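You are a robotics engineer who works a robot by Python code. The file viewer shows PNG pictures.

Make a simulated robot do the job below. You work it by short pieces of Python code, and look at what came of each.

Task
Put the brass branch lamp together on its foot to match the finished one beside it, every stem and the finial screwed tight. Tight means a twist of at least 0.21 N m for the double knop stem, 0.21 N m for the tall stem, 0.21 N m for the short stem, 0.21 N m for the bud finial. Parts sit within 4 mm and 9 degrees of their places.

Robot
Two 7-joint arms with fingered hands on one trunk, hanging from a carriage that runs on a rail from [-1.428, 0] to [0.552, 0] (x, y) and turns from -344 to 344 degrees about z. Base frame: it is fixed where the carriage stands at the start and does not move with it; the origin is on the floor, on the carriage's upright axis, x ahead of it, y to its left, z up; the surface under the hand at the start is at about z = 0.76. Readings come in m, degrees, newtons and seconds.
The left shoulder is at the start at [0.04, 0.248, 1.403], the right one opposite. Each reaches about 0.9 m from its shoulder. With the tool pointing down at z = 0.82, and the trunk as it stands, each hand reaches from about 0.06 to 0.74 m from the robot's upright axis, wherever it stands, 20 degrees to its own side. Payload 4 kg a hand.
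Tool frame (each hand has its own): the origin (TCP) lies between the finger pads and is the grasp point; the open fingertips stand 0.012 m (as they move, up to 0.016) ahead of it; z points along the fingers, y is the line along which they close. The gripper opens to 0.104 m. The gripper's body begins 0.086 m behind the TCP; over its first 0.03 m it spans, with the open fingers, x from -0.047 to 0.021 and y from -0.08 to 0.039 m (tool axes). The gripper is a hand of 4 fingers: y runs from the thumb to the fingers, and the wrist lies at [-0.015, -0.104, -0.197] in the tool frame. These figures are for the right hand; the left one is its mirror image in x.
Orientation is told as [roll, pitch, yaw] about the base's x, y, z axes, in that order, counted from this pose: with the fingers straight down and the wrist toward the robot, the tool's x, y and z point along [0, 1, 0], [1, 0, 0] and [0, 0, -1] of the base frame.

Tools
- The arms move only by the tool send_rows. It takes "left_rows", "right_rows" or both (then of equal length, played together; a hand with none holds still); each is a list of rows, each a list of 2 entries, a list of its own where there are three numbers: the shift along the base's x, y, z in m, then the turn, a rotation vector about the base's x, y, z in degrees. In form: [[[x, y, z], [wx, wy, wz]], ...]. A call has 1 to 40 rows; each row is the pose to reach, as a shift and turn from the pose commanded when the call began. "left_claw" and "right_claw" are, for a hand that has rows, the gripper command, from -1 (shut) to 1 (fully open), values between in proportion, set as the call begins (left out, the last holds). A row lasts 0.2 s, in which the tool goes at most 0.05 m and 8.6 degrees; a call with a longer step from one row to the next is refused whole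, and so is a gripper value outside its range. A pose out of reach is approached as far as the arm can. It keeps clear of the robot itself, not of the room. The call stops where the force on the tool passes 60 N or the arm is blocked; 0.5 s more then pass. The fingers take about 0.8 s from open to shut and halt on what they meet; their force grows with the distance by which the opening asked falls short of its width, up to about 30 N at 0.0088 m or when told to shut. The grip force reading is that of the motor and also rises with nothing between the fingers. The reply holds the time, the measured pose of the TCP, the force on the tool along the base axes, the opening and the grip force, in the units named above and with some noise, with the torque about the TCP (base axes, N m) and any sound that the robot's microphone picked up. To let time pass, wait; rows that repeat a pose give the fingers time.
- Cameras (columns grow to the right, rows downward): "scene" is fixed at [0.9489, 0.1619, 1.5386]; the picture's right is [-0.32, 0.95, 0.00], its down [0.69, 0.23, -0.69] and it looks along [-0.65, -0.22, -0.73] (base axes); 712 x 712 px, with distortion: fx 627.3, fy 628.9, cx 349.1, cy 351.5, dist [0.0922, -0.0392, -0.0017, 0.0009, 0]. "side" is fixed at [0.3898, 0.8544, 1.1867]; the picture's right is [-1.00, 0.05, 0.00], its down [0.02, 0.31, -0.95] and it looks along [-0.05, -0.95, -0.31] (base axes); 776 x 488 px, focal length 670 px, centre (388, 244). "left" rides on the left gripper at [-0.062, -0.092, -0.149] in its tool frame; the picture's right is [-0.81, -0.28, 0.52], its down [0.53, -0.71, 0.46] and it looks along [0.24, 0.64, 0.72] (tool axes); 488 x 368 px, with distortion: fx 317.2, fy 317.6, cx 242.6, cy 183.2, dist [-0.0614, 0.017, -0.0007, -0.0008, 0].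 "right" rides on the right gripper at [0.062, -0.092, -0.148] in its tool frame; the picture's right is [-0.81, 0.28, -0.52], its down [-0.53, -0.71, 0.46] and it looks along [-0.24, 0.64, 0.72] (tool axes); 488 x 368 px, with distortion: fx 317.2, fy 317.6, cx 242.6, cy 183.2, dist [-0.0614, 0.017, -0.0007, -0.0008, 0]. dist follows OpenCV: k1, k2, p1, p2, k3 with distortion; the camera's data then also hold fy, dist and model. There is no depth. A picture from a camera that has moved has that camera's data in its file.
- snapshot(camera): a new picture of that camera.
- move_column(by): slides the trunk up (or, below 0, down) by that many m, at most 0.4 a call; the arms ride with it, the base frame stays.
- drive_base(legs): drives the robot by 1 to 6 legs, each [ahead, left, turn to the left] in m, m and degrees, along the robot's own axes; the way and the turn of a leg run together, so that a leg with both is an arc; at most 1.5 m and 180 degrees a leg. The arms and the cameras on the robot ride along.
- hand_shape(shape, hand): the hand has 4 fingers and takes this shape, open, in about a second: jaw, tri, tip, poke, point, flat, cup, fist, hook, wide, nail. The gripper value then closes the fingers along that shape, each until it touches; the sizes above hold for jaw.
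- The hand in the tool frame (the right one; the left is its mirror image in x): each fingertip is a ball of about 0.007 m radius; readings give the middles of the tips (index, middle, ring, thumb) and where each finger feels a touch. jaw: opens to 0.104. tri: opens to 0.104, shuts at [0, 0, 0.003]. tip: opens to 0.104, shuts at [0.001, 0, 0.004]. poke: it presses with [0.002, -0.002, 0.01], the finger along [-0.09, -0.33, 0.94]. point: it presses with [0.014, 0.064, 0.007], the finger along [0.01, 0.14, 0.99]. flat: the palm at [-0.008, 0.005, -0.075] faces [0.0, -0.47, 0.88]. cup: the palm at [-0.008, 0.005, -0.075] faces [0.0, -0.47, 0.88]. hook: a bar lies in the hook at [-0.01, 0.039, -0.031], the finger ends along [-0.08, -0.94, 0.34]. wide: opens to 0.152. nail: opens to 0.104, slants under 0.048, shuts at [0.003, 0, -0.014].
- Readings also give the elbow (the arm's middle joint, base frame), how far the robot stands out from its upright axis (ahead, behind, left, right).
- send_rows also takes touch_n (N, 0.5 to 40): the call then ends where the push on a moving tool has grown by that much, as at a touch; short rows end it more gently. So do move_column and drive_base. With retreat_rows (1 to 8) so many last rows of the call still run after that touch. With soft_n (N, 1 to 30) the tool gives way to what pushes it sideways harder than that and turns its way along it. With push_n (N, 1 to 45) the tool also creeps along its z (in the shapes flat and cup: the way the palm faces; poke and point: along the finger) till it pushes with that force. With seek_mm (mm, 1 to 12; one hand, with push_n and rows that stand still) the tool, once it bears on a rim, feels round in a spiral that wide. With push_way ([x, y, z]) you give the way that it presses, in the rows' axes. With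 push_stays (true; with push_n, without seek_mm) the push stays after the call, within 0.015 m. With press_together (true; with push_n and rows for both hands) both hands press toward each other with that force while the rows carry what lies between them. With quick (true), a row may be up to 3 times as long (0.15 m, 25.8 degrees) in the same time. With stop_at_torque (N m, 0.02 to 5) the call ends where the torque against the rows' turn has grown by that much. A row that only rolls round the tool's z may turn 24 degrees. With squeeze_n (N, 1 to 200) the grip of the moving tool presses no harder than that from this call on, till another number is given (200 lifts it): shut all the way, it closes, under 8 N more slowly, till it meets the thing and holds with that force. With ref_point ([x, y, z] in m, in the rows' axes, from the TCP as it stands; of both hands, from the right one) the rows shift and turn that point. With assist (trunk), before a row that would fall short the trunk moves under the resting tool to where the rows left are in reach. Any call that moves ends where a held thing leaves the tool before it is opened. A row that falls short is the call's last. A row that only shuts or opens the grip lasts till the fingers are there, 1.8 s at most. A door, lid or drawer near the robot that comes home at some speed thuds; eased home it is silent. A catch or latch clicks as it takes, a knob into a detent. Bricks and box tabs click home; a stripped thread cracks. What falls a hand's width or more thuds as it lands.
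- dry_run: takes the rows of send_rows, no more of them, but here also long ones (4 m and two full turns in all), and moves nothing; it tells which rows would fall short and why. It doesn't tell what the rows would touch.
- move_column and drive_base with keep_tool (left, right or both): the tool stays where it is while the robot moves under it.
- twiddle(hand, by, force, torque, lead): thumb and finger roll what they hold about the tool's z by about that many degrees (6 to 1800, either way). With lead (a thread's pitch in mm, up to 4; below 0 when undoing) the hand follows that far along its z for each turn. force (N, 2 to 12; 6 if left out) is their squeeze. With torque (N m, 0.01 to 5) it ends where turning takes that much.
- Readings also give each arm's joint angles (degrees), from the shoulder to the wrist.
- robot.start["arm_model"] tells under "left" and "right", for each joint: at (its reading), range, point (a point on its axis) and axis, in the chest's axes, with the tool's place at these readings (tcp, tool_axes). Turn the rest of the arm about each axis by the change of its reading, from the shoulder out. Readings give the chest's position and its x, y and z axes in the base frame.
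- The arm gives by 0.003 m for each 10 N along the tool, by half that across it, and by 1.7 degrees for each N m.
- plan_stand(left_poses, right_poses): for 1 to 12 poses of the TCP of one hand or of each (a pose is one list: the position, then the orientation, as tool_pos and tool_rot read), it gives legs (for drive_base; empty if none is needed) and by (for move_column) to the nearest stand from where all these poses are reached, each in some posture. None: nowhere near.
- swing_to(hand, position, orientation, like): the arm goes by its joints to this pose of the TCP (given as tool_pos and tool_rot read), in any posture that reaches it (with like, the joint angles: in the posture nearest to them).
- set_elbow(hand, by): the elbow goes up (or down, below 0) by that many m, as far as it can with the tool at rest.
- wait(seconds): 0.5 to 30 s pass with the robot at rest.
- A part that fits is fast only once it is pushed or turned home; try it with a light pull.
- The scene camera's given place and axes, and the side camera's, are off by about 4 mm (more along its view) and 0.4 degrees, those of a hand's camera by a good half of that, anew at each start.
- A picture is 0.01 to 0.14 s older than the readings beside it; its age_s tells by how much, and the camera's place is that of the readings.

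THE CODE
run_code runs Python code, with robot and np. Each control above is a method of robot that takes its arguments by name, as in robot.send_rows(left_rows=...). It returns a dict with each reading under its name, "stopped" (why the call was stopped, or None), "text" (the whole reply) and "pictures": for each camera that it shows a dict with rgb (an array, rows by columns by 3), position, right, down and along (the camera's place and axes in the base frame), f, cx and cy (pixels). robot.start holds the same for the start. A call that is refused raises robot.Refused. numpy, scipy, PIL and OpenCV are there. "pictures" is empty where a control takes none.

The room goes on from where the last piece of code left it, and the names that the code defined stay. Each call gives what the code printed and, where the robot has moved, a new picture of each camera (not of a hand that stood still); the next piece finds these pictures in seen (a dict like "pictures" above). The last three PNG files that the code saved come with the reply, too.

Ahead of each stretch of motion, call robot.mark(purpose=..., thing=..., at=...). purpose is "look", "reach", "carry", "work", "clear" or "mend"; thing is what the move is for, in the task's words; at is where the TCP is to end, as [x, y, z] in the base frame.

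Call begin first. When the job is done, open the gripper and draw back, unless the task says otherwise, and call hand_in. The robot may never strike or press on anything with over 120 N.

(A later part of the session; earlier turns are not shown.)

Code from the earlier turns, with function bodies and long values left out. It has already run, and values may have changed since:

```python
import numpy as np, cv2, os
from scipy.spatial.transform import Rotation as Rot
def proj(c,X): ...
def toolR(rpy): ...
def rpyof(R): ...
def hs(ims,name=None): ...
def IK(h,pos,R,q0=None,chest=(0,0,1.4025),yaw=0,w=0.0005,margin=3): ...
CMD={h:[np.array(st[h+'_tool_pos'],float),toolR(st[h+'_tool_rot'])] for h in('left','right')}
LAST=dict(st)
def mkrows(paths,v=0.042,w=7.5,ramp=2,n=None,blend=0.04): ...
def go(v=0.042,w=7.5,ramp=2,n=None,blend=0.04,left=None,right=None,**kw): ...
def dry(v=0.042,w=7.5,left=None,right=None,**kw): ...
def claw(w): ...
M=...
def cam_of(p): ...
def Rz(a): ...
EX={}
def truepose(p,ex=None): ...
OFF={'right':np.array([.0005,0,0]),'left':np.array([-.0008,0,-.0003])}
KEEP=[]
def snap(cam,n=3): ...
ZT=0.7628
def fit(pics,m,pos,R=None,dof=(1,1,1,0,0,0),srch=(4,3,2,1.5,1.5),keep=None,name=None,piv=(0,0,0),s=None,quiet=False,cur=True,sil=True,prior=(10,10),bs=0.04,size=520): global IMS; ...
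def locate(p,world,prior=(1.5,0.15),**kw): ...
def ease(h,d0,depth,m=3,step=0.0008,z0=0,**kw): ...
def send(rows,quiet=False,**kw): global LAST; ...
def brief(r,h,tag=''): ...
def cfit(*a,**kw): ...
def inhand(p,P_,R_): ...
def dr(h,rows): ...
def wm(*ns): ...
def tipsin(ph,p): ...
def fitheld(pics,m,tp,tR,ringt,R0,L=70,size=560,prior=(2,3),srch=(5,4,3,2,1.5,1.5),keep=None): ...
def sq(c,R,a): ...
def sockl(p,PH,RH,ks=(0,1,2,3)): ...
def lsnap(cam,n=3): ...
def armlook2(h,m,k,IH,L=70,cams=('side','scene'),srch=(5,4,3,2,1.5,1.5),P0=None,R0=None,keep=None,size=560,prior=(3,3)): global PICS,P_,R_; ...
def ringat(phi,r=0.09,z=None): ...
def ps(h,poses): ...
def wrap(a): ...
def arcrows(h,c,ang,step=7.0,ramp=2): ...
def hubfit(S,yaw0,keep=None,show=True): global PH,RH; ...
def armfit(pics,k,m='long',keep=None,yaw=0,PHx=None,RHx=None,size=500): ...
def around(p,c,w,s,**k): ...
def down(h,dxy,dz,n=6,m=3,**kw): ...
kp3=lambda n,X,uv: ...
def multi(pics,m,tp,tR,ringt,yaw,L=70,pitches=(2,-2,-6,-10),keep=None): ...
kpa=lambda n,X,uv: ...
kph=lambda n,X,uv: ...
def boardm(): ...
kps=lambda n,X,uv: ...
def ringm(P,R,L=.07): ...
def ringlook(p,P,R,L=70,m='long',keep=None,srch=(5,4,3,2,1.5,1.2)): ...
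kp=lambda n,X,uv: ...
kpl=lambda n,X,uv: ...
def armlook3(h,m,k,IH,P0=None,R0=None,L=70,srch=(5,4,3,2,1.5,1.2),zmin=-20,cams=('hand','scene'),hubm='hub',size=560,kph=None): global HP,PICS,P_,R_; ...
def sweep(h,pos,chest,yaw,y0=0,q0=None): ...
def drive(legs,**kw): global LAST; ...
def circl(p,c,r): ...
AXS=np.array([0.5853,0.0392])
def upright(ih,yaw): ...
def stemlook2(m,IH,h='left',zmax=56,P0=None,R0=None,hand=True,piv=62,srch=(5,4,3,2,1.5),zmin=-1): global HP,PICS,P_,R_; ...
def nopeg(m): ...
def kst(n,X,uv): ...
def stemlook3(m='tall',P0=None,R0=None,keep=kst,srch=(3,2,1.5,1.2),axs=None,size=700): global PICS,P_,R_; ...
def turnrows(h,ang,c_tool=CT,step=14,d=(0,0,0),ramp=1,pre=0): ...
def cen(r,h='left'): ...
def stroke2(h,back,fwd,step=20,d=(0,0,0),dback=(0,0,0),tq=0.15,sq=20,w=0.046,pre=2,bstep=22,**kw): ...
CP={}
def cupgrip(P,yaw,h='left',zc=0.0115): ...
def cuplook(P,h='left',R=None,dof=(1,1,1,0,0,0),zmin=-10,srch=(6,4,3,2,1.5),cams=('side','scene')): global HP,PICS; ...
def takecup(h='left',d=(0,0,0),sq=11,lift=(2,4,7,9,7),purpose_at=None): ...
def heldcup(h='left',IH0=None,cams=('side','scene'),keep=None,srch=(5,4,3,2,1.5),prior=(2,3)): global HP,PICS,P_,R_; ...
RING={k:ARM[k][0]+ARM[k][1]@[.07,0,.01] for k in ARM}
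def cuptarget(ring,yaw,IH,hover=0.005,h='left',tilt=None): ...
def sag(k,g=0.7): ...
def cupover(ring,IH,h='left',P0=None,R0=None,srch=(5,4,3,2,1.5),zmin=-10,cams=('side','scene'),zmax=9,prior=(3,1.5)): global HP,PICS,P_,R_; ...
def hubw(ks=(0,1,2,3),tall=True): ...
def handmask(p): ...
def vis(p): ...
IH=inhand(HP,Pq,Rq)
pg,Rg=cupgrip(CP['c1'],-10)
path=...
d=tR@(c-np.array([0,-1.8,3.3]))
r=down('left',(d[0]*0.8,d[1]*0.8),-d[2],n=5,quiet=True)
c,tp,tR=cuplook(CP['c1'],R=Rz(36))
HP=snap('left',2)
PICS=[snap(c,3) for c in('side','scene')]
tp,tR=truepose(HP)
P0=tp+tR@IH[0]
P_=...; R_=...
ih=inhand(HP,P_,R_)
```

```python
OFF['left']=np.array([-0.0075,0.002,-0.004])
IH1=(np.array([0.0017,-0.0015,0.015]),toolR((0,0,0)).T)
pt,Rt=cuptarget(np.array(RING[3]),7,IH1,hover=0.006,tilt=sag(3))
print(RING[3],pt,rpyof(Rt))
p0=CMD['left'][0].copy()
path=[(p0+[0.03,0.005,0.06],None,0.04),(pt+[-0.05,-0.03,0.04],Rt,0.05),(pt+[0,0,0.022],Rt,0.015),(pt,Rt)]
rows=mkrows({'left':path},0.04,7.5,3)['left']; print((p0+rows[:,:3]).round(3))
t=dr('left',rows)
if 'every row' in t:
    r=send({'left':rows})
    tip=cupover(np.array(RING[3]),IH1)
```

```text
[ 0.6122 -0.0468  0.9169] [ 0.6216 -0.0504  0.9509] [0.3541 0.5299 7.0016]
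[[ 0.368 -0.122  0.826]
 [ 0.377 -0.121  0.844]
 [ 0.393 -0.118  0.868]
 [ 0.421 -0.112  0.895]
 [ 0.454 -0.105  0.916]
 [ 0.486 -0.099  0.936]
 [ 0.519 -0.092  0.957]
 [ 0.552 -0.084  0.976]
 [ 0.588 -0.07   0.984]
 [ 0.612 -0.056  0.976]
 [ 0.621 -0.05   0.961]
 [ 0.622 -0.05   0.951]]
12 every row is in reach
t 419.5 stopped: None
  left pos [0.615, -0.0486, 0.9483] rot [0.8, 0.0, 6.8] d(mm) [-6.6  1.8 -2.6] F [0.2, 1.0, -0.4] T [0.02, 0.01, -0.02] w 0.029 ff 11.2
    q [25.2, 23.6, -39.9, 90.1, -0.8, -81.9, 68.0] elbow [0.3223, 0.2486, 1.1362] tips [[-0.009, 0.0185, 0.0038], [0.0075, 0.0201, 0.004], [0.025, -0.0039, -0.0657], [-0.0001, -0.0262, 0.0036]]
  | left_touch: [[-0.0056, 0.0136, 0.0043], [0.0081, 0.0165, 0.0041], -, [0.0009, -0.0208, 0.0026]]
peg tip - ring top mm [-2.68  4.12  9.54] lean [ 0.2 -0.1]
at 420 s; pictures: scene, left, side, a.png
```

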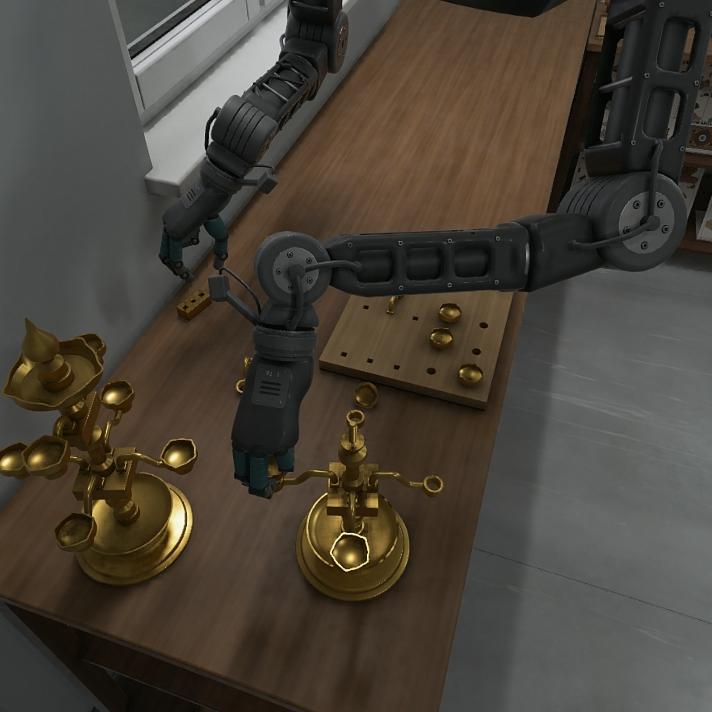

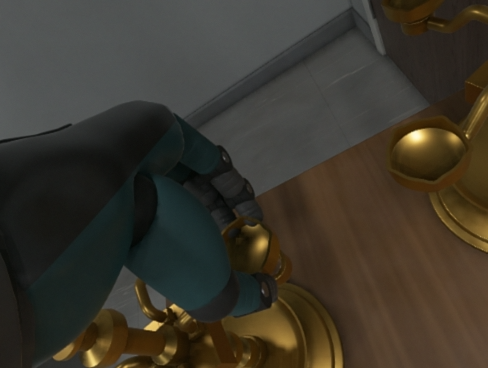

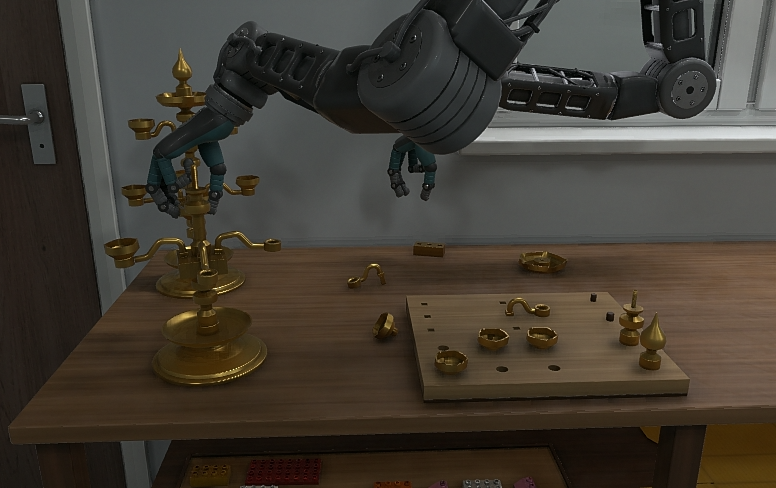

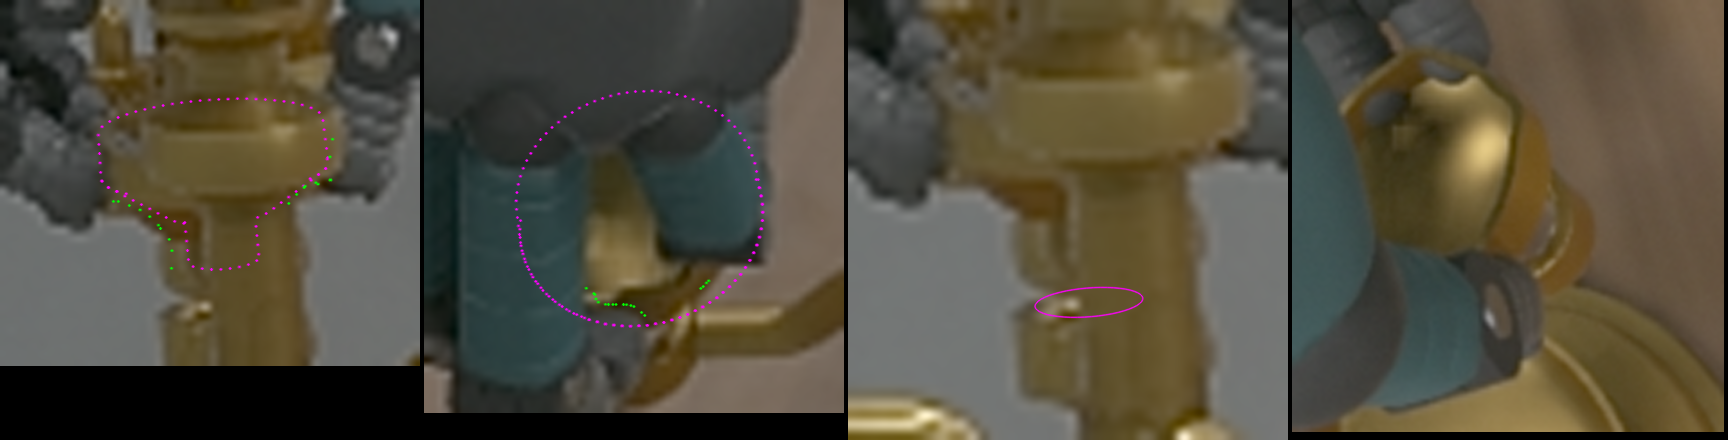

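```python
ring=np.array(RING[3])
S=PICS[1]; D=PICS[0]
EX[id(HP)]=np.zeros(6)
locate(HP,hubw(),prior=(3,0.2),srch=(8,6,4,3,2,1.5),size=700,keep=vis(HP)); A=IMS[:1]
tp,tR=truepose(HP); P0=tp+tR@IH1[0]; print('cup by hand cam',np.round((P0-[0,0,.009]-ring)*1000,1))
hs(A+[around(S,ring+[0,0,.005],30,10,gain=1.6,lines=circl(S,ring,.0102)+circl(S,P0+[0,0,.015],.0175)+tipsin(HP,S)),around(D,ring+[0,0,.01],30,10,gain=1.6,lines=circl(D,ring,.0102)+circl(D,P0-[0,0,.009],.006)+tipsin(HP,D))],'a.png');
```

```text
hand true-cmd mm [-6.6  2.  -4.2] true-read [ 0.   0.1 -1.6] rot [-0.13  0.27  0.76]
cup by hand cam [1.  0.  5.8]
at 420 s; pictures: a.png
```

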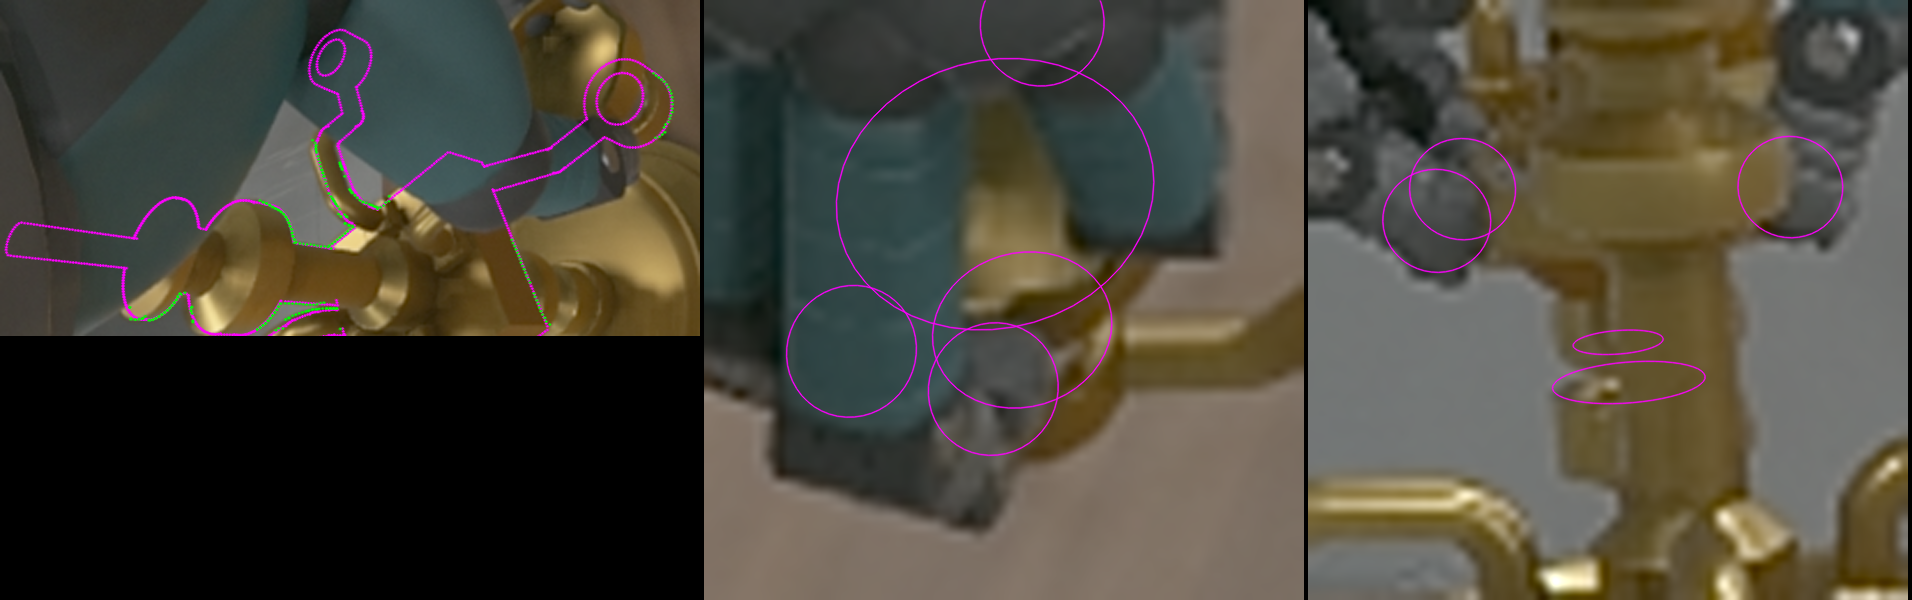

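```python
Ds=[p for p in KEEP if p['name']=='side']; D0=Ds[-2]; Ss=[p for p in KEEP if p['name']=='scene']; S0=Ss[-2]
D0=dict(D0); D0['cam']=D['cam']
D=lsnap('side',8)
a=around(D0,ring+[0,0,.008],18,16,gain=1.6); b=around(D,ring+[0,0,.008],18,16,gain=1.6); c_=around(D,ring+[0,0,.008],18,16,gain=1.6,lines=circl(D,ring,.0102)+[proj(cam_of(D),np.array([P0+[dx,0,0],P0+[dx,0,-.009]])) for dx in(-.006,.006)])
hs([a,b,c_],'a.png')
hs([around(HP,ring,45,8,gain=1.6,lines=circl(HP,ring,.0102)+circl(HP,ring-[0,0,.01],.0102)+circl(HP,ring,.0072)),around(S0,ring,20,14,gain=1.6,lines=circl(S0,ring,.0102))],'b.png');
```

```text
at 420 s; pictures: a.png, b.png
```

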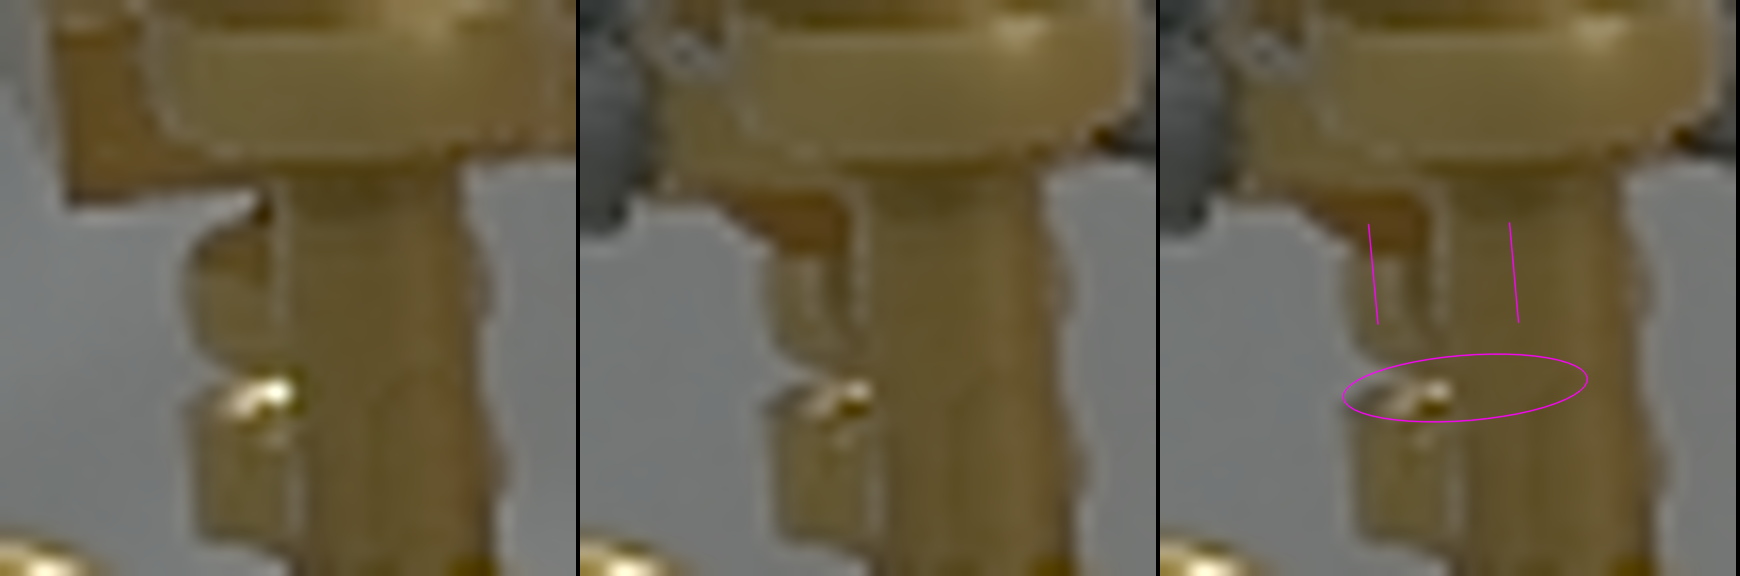

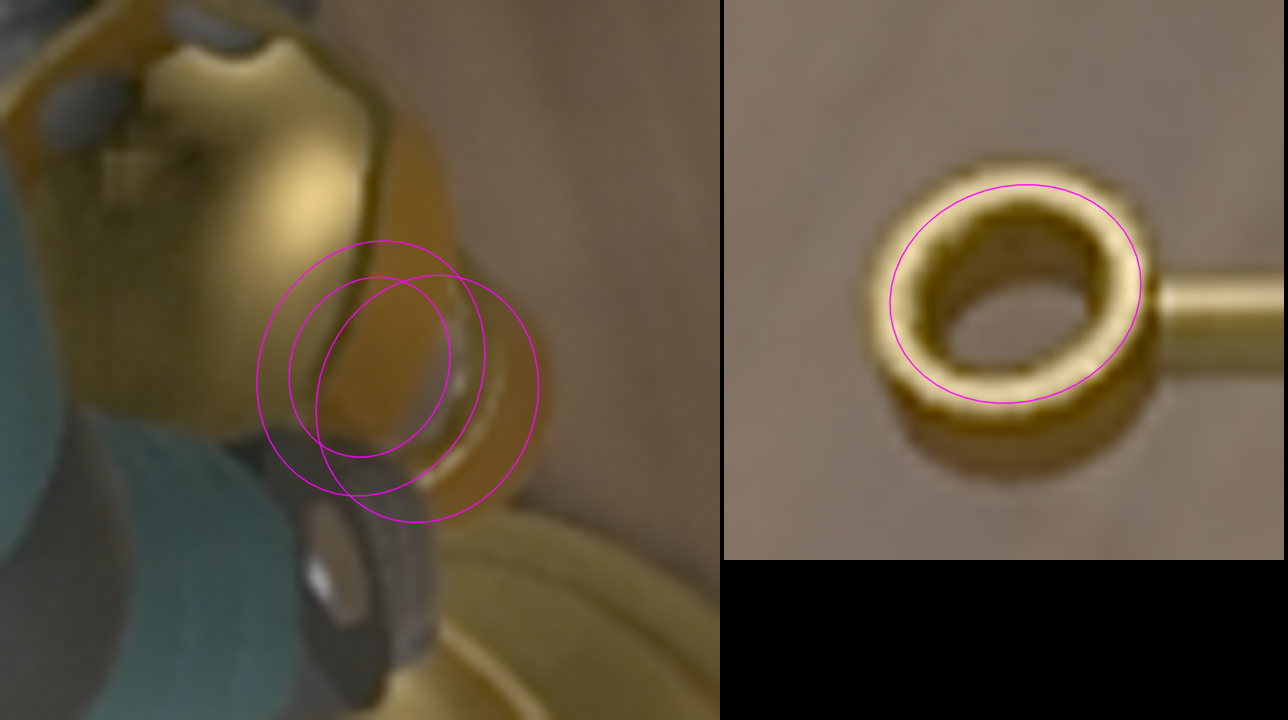

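```python
robot.mark(purpose='carry',thing='cup into the ring of the second arm',at=[0.612,-0.047,0.932])
z0=CMD['left'][0][2]
r=ease('left',(-0.6,0),13.5,m=2,step=0.0019,z0=3,touch_n=3)
print('went down',round((z0-CMD['left'][0][2])*1000,1))
D=lsnap('side',6); HP2=snap('left',2); EX[id(HP2)]=EX[id(HP)].copy(); S=snap('scene',3)
locate(HP2,hubw(),prior=(3,0.2),srch=(6,4,3,2,1.5),size=700,keep=vis(HP2)); tp,tR=truepose(HP2); P0=tp+tR@IH1[0]; print('cup by hand cam',np.round((P0-ring)*1000,1))
hs([around(D,ring+[0,0,.008],22,13,gain=1.6,lines=circl(D,ring,.011)),around(HP2,ring,45,6,gain=1.6),around(S,ring+[0,0,.005],30,9,gain=1.6)],'a.png');
```

```text
t 422.0 stopped: None
  left pos [0.6145, -0.0482, 0.9305] rot [0.7, 0.5, 6.9] d(mm) [-6.5  2.2 -3.9] F [-0.5, 0.0, 0.1] T [0.0, 0.01, 0.02] w 0.0291 ff 11.3
    q [24.5, 23.1, -40.0, 88.2, -1.2, -79.9, 68.5] elbow [0.3175, 0.2464, 1.1353] tips [[-0.009, 0.0185, 0.0038], [0.0075, 0.0201, 0.004], [0.025, -0.0039, -0.0657], [-0.0001, -0.0262, 0.0036]]
  | left_touch: [[-0.0063, 0.0135, 0.0034], [0.0082, 0.0158, 0.0045], -, [0.0019, -0.0212, 0.0031]]
went down 16.5
hand true-cmd mm [-7.1  1.7 -3.6] true-read [-0.6 -0.5  0.3] rot [-0.25  0.65  0.53]
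cup by hand cam [-0.4 -0.3 -1. ]
at 423 s; pictures: scene, left, side, a.png
```

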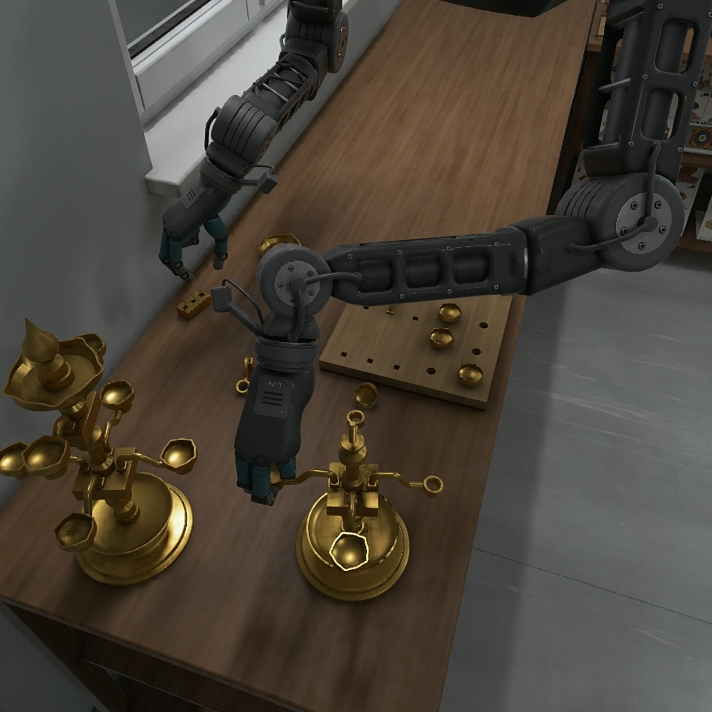

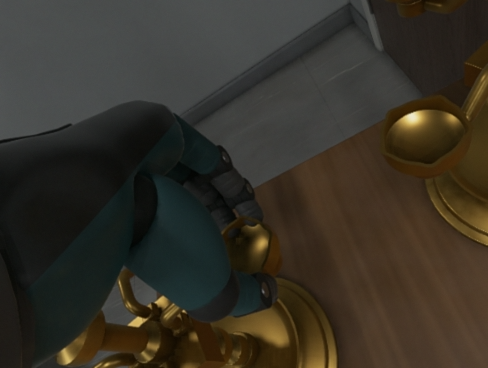

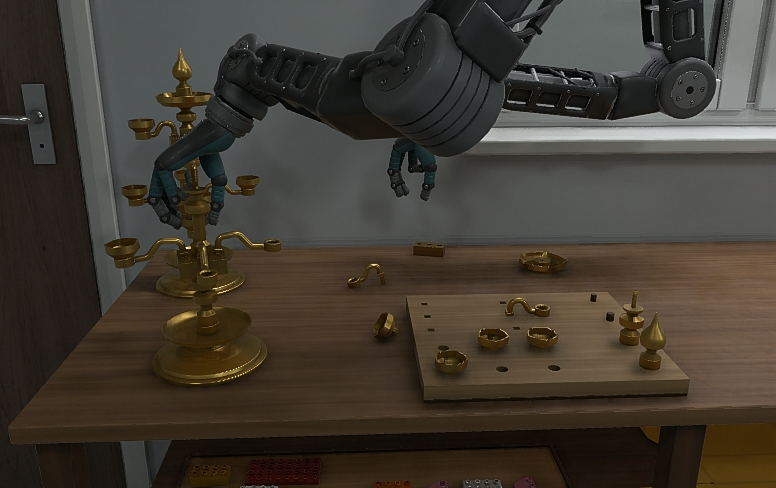

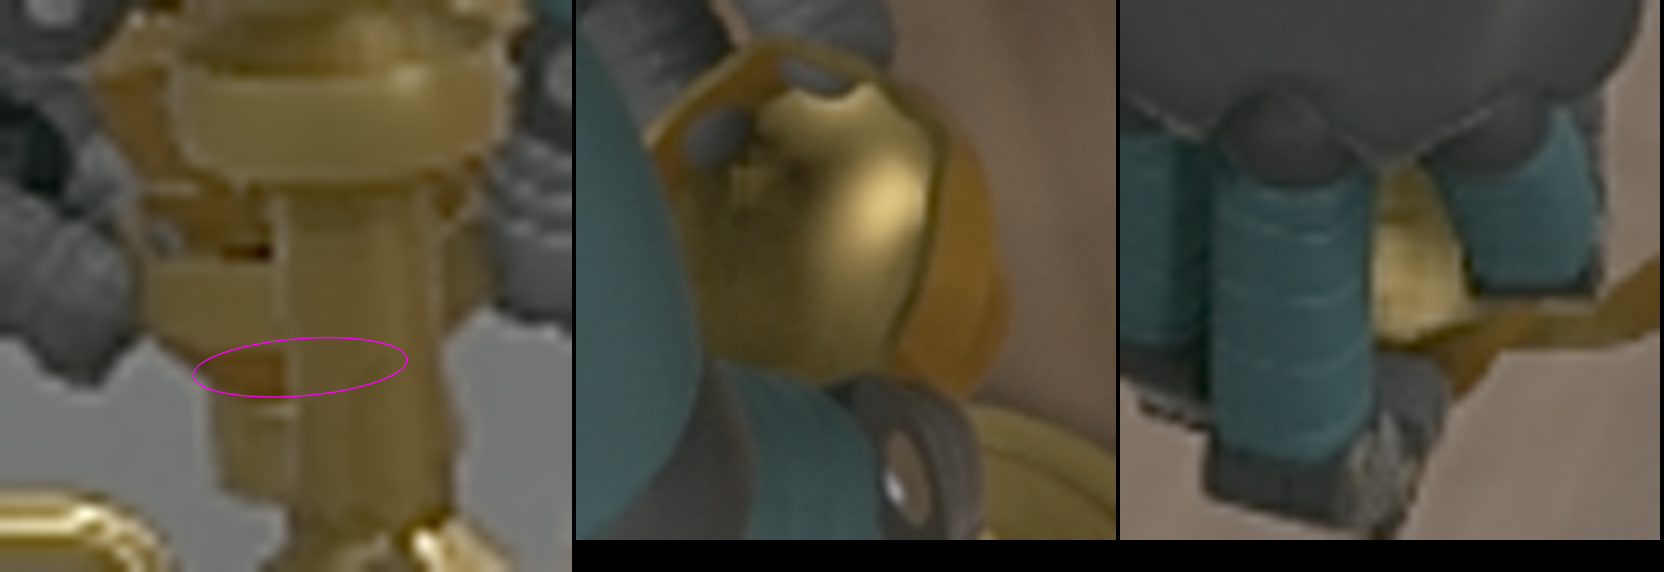

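```python
S=snap('scene',6); D=snap('side',6)
c6=np.array([0.36,0.0,0.775])
hs([around(S,c6,25,14,gain=1.6),around(D,c6,25,14,gain=1.6)],'a.png')
for q in M['cup']['prims']: print(np.round([q[:,2].min()*1000,q[:,2].max()*1000,np.linalg.norm(q[:,:2],axis=1).min()*1000,np.linalg.norm(q[:,:2],axis=1).max()*1000],1), sorted(set(np.round(q[:,2]*1000,1))))
def cupR(az,el): 
    return Rz(az)@Rot.from_euler('y',90-el,degrees=True).as_matrix()
best=None
R0=cupR(0,27); 
X=np.vstack(M['cup']['prims'])@R0.T; P0=np.array([0.352,0.0,ZT-X[:,2].min()])
P6,R6=cfit([S,D],'cup',P0,R0,dof=(1,1,1,0,1,1),piv=(0,0,8),srch=(7,5,4,3,2,1.5),prior=(8,10),size=600,name='b.png')
X=np.vstack(M['cup']['prims'])@R6.T+P6; print(R6[:,2],np.degrees(np.arcsin(R6[2,2])),np.degrees(np.arctan2(R6[1,2],R6[0,2])),X[:,2].min(), [ (q@R6.T+P6)[:,2].min() for q in M['cup']['prims']])
```

```text
[-9.  0.  6.  6.] [np.float64(-9.0), np.float64(0.0)]
[ 0.   7.5  9.  19.3] [np.float64(0.0), np.float64(7.5)]
[ 7.5 15.5 19.  19.3] [np.float64(7.5), np.float64(15.5)]
fit pos [ 0.3432 -0.0185  0.7705] rpy [-1.  56.7  9.3] n [57, 66] bias [-0.65 -0.  ] med 0.25 sd [0.19 0.26 0.34 1.22 1.66]
[0.8215 0.1523 0.5495] 33.3353185976853 10.500026713973778 0.7584889323180548 [np.float64(0.760532524682046), np.float64(0.7584889323180548), np.float64(0.7584889323180548)]
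at 428 s; pictures: a.png, b.png
```

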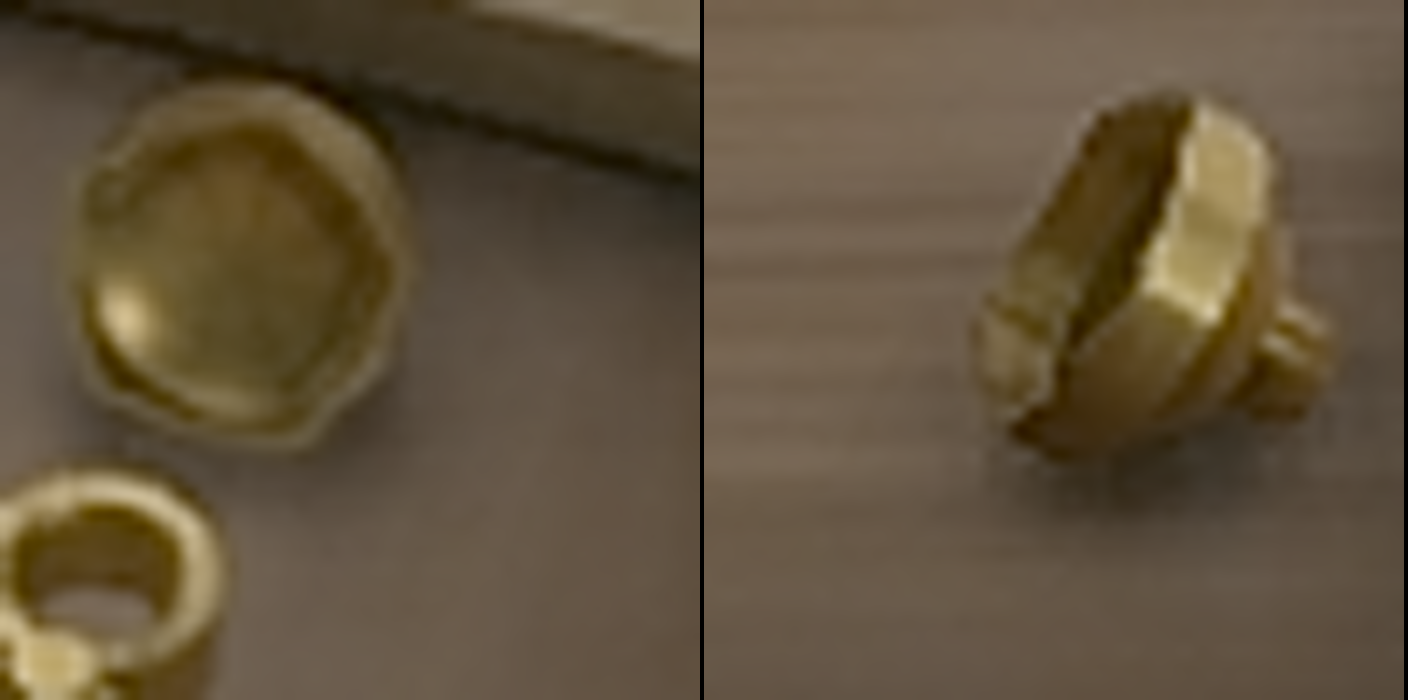

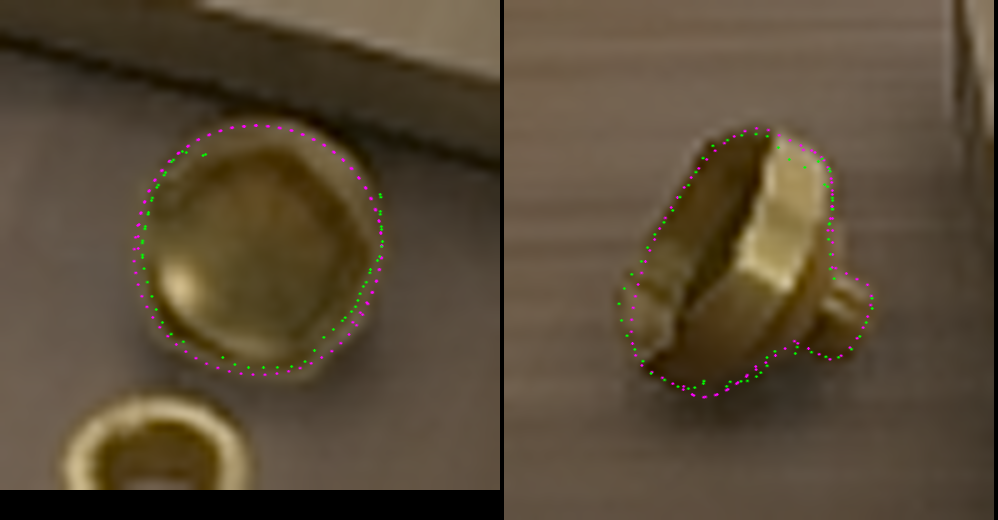

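```python
res=[]
for el in(34,37,39):
    R0=cupR(10,el); X=np.vstack(M['cup']['prims'])@R0.T; P0=np.array([0.3432,-0.016,ZT-X[:,2].min()-0.0007])
    Pq,Rq=fit([S,D],'cup',P0,R0,dof=(1,1,0,0,0,1),piv=(0,0,8),srch=(5,4,3,2,1.5),prior=(8,10),size=420,bs=0.2); res+=IMS
    print('  band centre',Pq+Rq@[0,0,.0115],'az',np.degrees(np.arctan2(Rq[1,2],Rq[0,2])))
hs(res[2:],'a.png');
```

```text
fit pos [ 0.3433 -0.0189  0.7739] rpy [ 0.  56.  18.6] n [84, 69] bias [-0.73 -1.75] med 0.18 sd [0.16 0.2  1.48]
  band centre [ 0.3523 -0.0159  0.7803] az 18.574125833342315
fit pos [ 0.3435 -0.0188  0.773 ] rpy [ 0.  53.  17.3] n [86, 68] bias [-0.66 -1.65] med 0.2 sd [0.16 0.21 1.79]
  band centre [ 0.3523 -0.016   0.7799] az 17.25766600463176
fit pos [ 0.3437 -0.0187  0.7724] rpy [ 0.  51.  17.8] n [87, 65] bias [-0.63 -1.66] med 0.23 sd [0.18 0.21 2.02]
  band centre [ 0.3522 -0.016   0.7797] az 17.78552470757328
at 428 s; pictures: a.png
```

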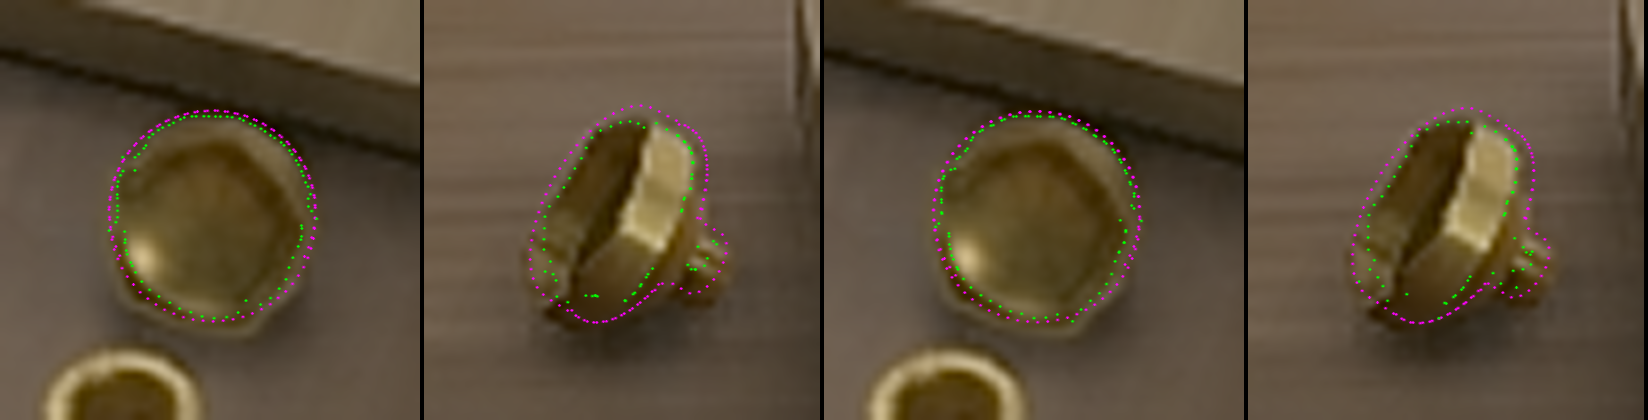

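```python
from scipy.spatial import cKDTree
def cyl(c,r,z0,z1,n=16,dz=0.006):
    a=np.linspace(0,2*np.pi,n,endpoint=False); return np.array([[c[0]+r*np.cos(t),c[1]+r*np.sin(t),z] for z in np.linspace(z0,z1,max(2,int((z1-z0)/dz)+1)) for t in a])
def refpts():
    c=np.array([0.656,-0.241]); L=[cyl(c,.075,.763,.83),cyl(c,.03,.83,1.05),cyl(c,.042,1.07,1.09),cyl(c,.015,1.05,1.151)]
    for k in range(4):
        u=np.array([np.cos(np.radians(20+90*k)),np.sin(np.radians(20+90*k))]); L+=[cyl(c+.09*u,.02,.905,.935),cyl(c+.055*u,.01,.905,.935)]
        if k%2==0: L+=[cyl(c+.068*u,.02,1.01,1.04),cyl(c+.04*u,.01,1.01,1.04)]
    return np.vstack(L)
REFP=refpts(); EXTRA=[]
def lamppts(): return np.vstack(hubw()['prims']+[cyl(AXS,.07,.763,.84)]+EXTRA)
def cupcyl(ring): return np.vstack([cyl(ring,.0193,ring[2]+.0075,ring[2]+.0155),cyl(ring,.01,ring[2],ring[2]+.0155)])
EXTRA+=[cupcyl(RING[0])]
def handsph(h,w=0.054):
    sx=1 if h=='left' else -1; y=w/2+.007; S_=[]
    def cap(a,b,r,n=5): S_.extend([np.r_[np.array(a)*(1-t)+np.array(b)*t,r] for t in np.linspace(0,1,n)])
    for x in(-.009,.009): cap((x,y,.004),(x*1.3,y+.02,-.035),.010,4); cap((x*1.3,y+.02,-.035),(x*1.3,.035,-.085),.013,4)
    cap((.025,-.005,-.06),(.034,.04,-.05),.012,3)
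    cap((0,-y,.003),(0,-y-.008,-.04),.011,4); cap((0,-y-.008,-.04),(0,-.055,-.10),.02,4)
    for x in(0,.024): cap((x,.02,-.10),(x,-.06,-.145),.026,4)
    cap((.015,-.065,-.15),(.015,-.104,-.197),.048,3); cap((-.062,-.092,-.149),(-.04,-.1,-.18),.025,2)
    S_=np.array(S_); S_[:,0]*=sx; return S_
def clear(h,rows,w=0.054,skip=0,pts=None,arm=True):
    T1=cKDTree(lamppts() if pts is None else pts); T2=cKDTree(REFP); S_=handsph(h,w); q=np.array(LAST[h+'_joint angles']); out=[]
    ch=np.array(LAST['chest position']); yaw=LAST['robot x, y, heading'][2]
    for r_ in rows:
        p=CMD[h][0]+OFF[h]+r_[:3]; R=Rot.from_rotvec(np.radians(r_[3:])).as_matrix()@CMD[h][1]; C=S_[:,:3]@R.T+p; rad=S_[:,3]
        if arm:
            q,e,er,J=IK(h,p,R,q0=q,chest=ch,yaw=yaw); wr=p+R@[.015 if h=='left' else -.015,-.104,-.197]
            C=np.vstack([C]+[wr*(1-t)+J[3]*t for t in np.linspace(0,1,7)]); rad=np.r_[rad,np.full(7,.05)]
        d1=T1.query(C)[0]-rad; d2=T2.query(C)[0]-rad; out.append([d1.min()*1000,d1.argmin(),d2.min()*1000,(C[:,1]-rad).min()*1000+446])
    out=np.array(out); print('lamp',out[skip:,0].round().astype(int),'\n  by',out[skip:,1].astype(int),'\n ref',out[skip:,2].min().round(),'wall',out[:,3].min().round(),'q',q.round()); return out
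B6=np.array([0.3525,-0.0165,0.778]); az6=12
def tiltR(psi,beta): 
    R=toolR((0,0,psi)); return Rot.from_rotvec(R[:,1]*np.radians(beta)).as_matrix()@R
for b in(38,-38): print(b,tiltR(az6-90,b)[:,2].round(2))
R6g=tiltR(az6-90,-38); assert R6g[0,2]<0
OFFT=np.array([-0.0055,0.0015,-0.002])
p6=B6-R6g@[.0015,-.0018,.0045]-OFFT
p0=CMD['left'][0].copy()
path=[(p0+[0,0,0.03],None,0.012),(np.array([0.56,-0.075,0.985]),(0,0,-8),0.05),(np.array([0.42,-0.05,0.95]),(0,0,-50),0.06),(p6+[0.01,0,0.085],tiltR(az6-87,-24),0.05),(p6+[0.008,0.002,0.03],R6g)]
rows=mkrows({'left':path},0.042,7.5,2)['left']
dr('left',rows); o=clear('left',rows)
dry(left=[(p6,R6g)]);
```

```text
38 [ 0.6   0.13 -0.79]
-38 [-0.6  -0.13 -0.79]
17 every row is in reach
lamp [22 35 42 50 61 66 68 71 74 77 69 64 56 40 23 18 15] 
  by [19  8  8  8  8 19 19  8  8 18 18 17 31 31 32 32 35] 
 ref 63.0 wall 299.0 q [ 14.  40. -53.  78. 103. -50. -46.]
15 rows: every row is in reach
at 430 s; pictures: scene, side
```

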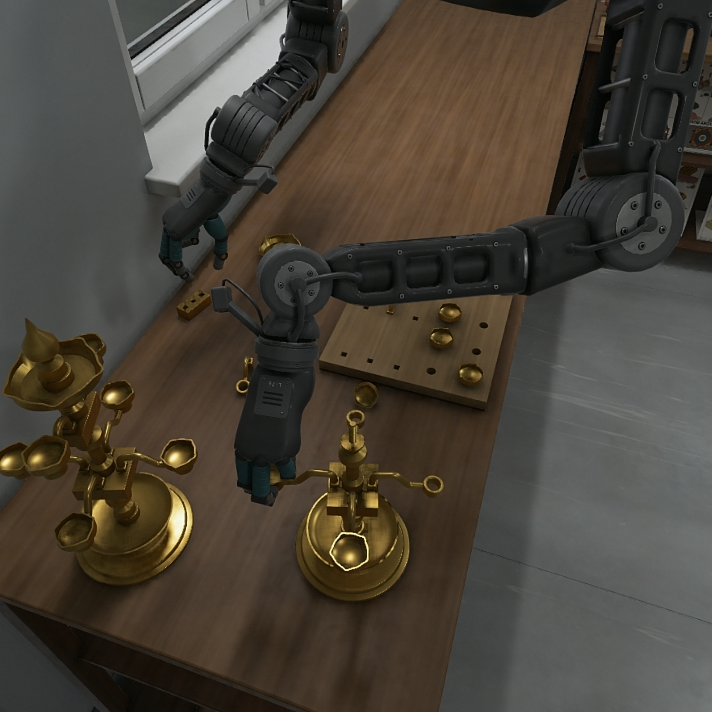

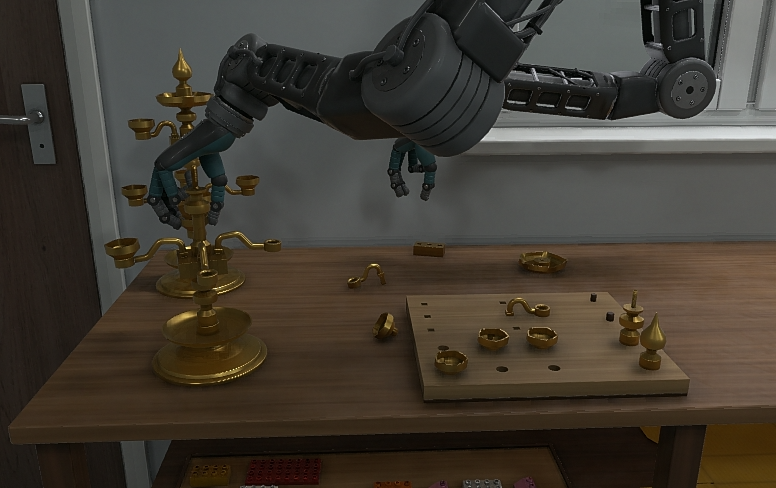

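```python
R6g=Rot.from_rotvec(cupR(az6,33)[:,2]*np.radians(0)).as_matrix()@tiltR(az6-90,-31)
p6=B6-R6g@[.0015,-.0018,.0042]-OFFT
EXTRA=[cupcyl(RING[0]),cupcyl(RING[3]-np.array([0,0,.001]))]
path=[(p0+[0,0,0.032],None,0.012),(np.array([0.56,-0.075,0.985]),(0,0,-8),0.05),(np.array([0.41,-0.045,0.945]),(0,0,-50),0.06),(p6+[0.0,0,0.08],tiltR(az6-87,-20),0.05),(p6+[0.002,0.0,0.028],R6g)]
rows=mkrows({'left':path},0.042,7.5,2)['left']
dr('left',rows); o=clear('left',rows)
o=clear('left',mkrows({'left':[(p6,R6g)]})['left'][-1:])
print(p6,rpyof(R6g))
```

```text
16 every row is in reach
lamp [ 7 21 29 34 47 65 69 69 75 75 71 71 59 44 35 28] 
  by [19  8  8  8  8 19 19  8  8 18 18 18 31 32 32 35] 
 ref 63.0 wall 299.0 q [ 15.  44. -58.  85.  97. -41. -42.]
lamp [28] 
  by [35] 
 ref 200.0 wall 364.0 q [ -4.  19. -18.  79.  69. -65. -50.]
[ 0.3592 -0.0196  0.7844] [-31.   0. -78.]
at 430 s; pictures: scene, side
```

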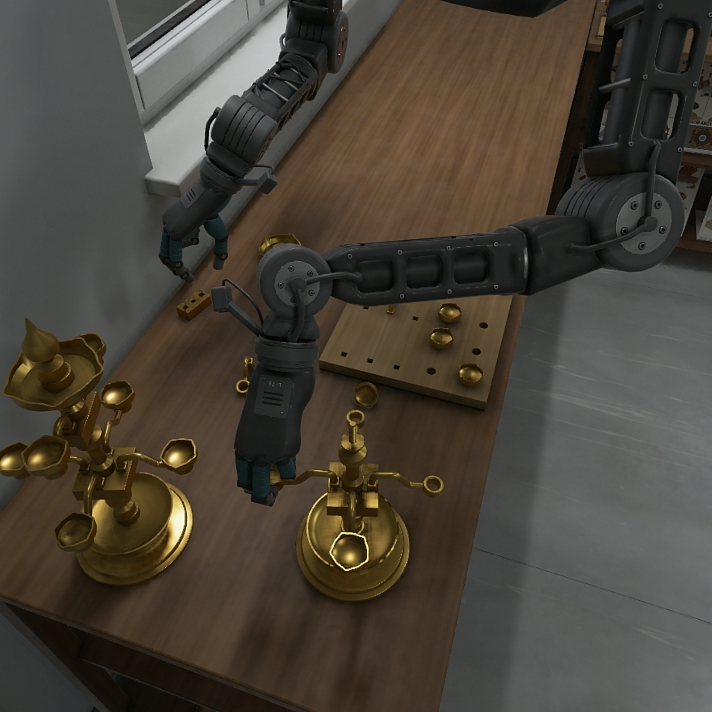

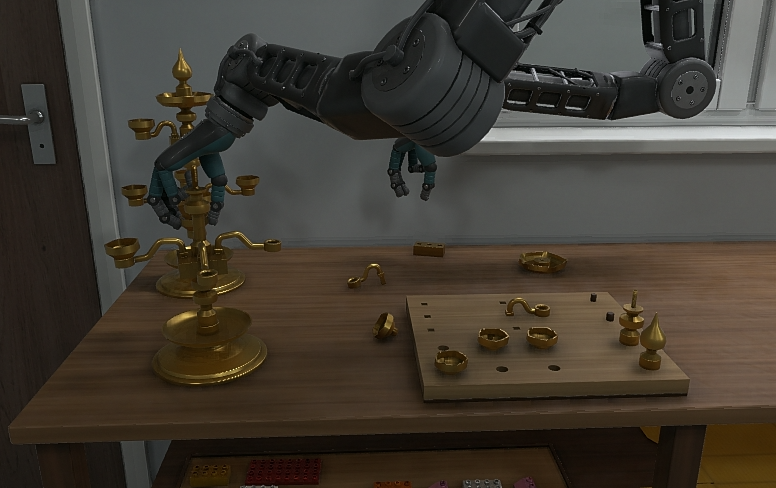

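```python
robot.mark(purpose='clear',thing='cup in the ring of the second arm',at=[0.614,-0.049,0.965])
r=send({'left':np.array([[0,0,0,0,0,0],[0,0,0.003,0,0,0.]])},left_claw=claw(0.056),quiet=True); brief(r,'left')
print(r.get('left_touch'))
if r['left_width']>0.045 and not r['stopped']:
    robot.mark(purpose='reach',thing='cup that lies on its side',at=list(map(float,B6)))
    r=go(left=path); OFF['left']=OFFT.copy()
    R6=cupR(az6,33); P6=B6-R6@[0,0,.0115]
    HP=snap('left',2); S=snap('scene',3); D=snap('side',3); tp,tR=truepose(HP)
    Ph,Rh=cfit([HP],'cup',P6,R6,dof=(1,1,1,0,1,1),piv=(0,0,11.5),srch=(7,5,4,3,2,1.5),prior=(3,3),size=560)
    c=tR.T@(Ph+Rh@[0,0,.0115]-tp)*1000; print('band centre in tool',c.round(1),'axis in tool',(tR.T@Rh[:,2]).round(3),'base',Ph+Rh@[0,0,.0115],Rh[:,2])
    hs(IMS+[around(p,B6+[0,0,.015],35,7,lines=tipsin(HP,p)) for p in(D,S)],'a.png')
```

```text
t 431.9 pos [0.6147, -0.0498, 0.9337] yaw 6.9 F [-0.5, -0.8, -0.1] T [0.02, 0.0, 0.0] w 0.0566 ff 0.0  []
None
t 435.5 stopped: None
  left pos [0.3548, -0.0162, 0.8083] rot [-30.5, -0.3, -78.0] d(mm) [-6.4  3.4 -4.1] F [0.4, -0.2, 0.2] T [0.04, -0.03, 0.0] w 0.0566 ff 0.0
    q [19.6, 46.0, -65.8, 85.5, 102.6, -36.6, -43.4] elbow [0.3151, 0.3649, 1.1779] tips [[-0.0085, 0.0347, 0.0034], [0.0087, 0.0351, 0.0037], [0.0249, -0.0059, -0.0559], [-0.0003, -0.036, 0.0029]]
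fit pos [ 0.3443 -0.0193  0.7729] rpy [ 0.3 57.9  8.3] n [91] bias [0.44] med 0.24 sd [0.13 0.8  1.55 0.54 0.86]
band centre in tool [14.5 -0.7 27.9] axis in tool [ 0.458  0.063 -0.887] base [ 0.354  -0.0179  0.779 ] [0.8388 0.1168 0.5317]
at 436 s; pictures: scene, left, side, a.png
```

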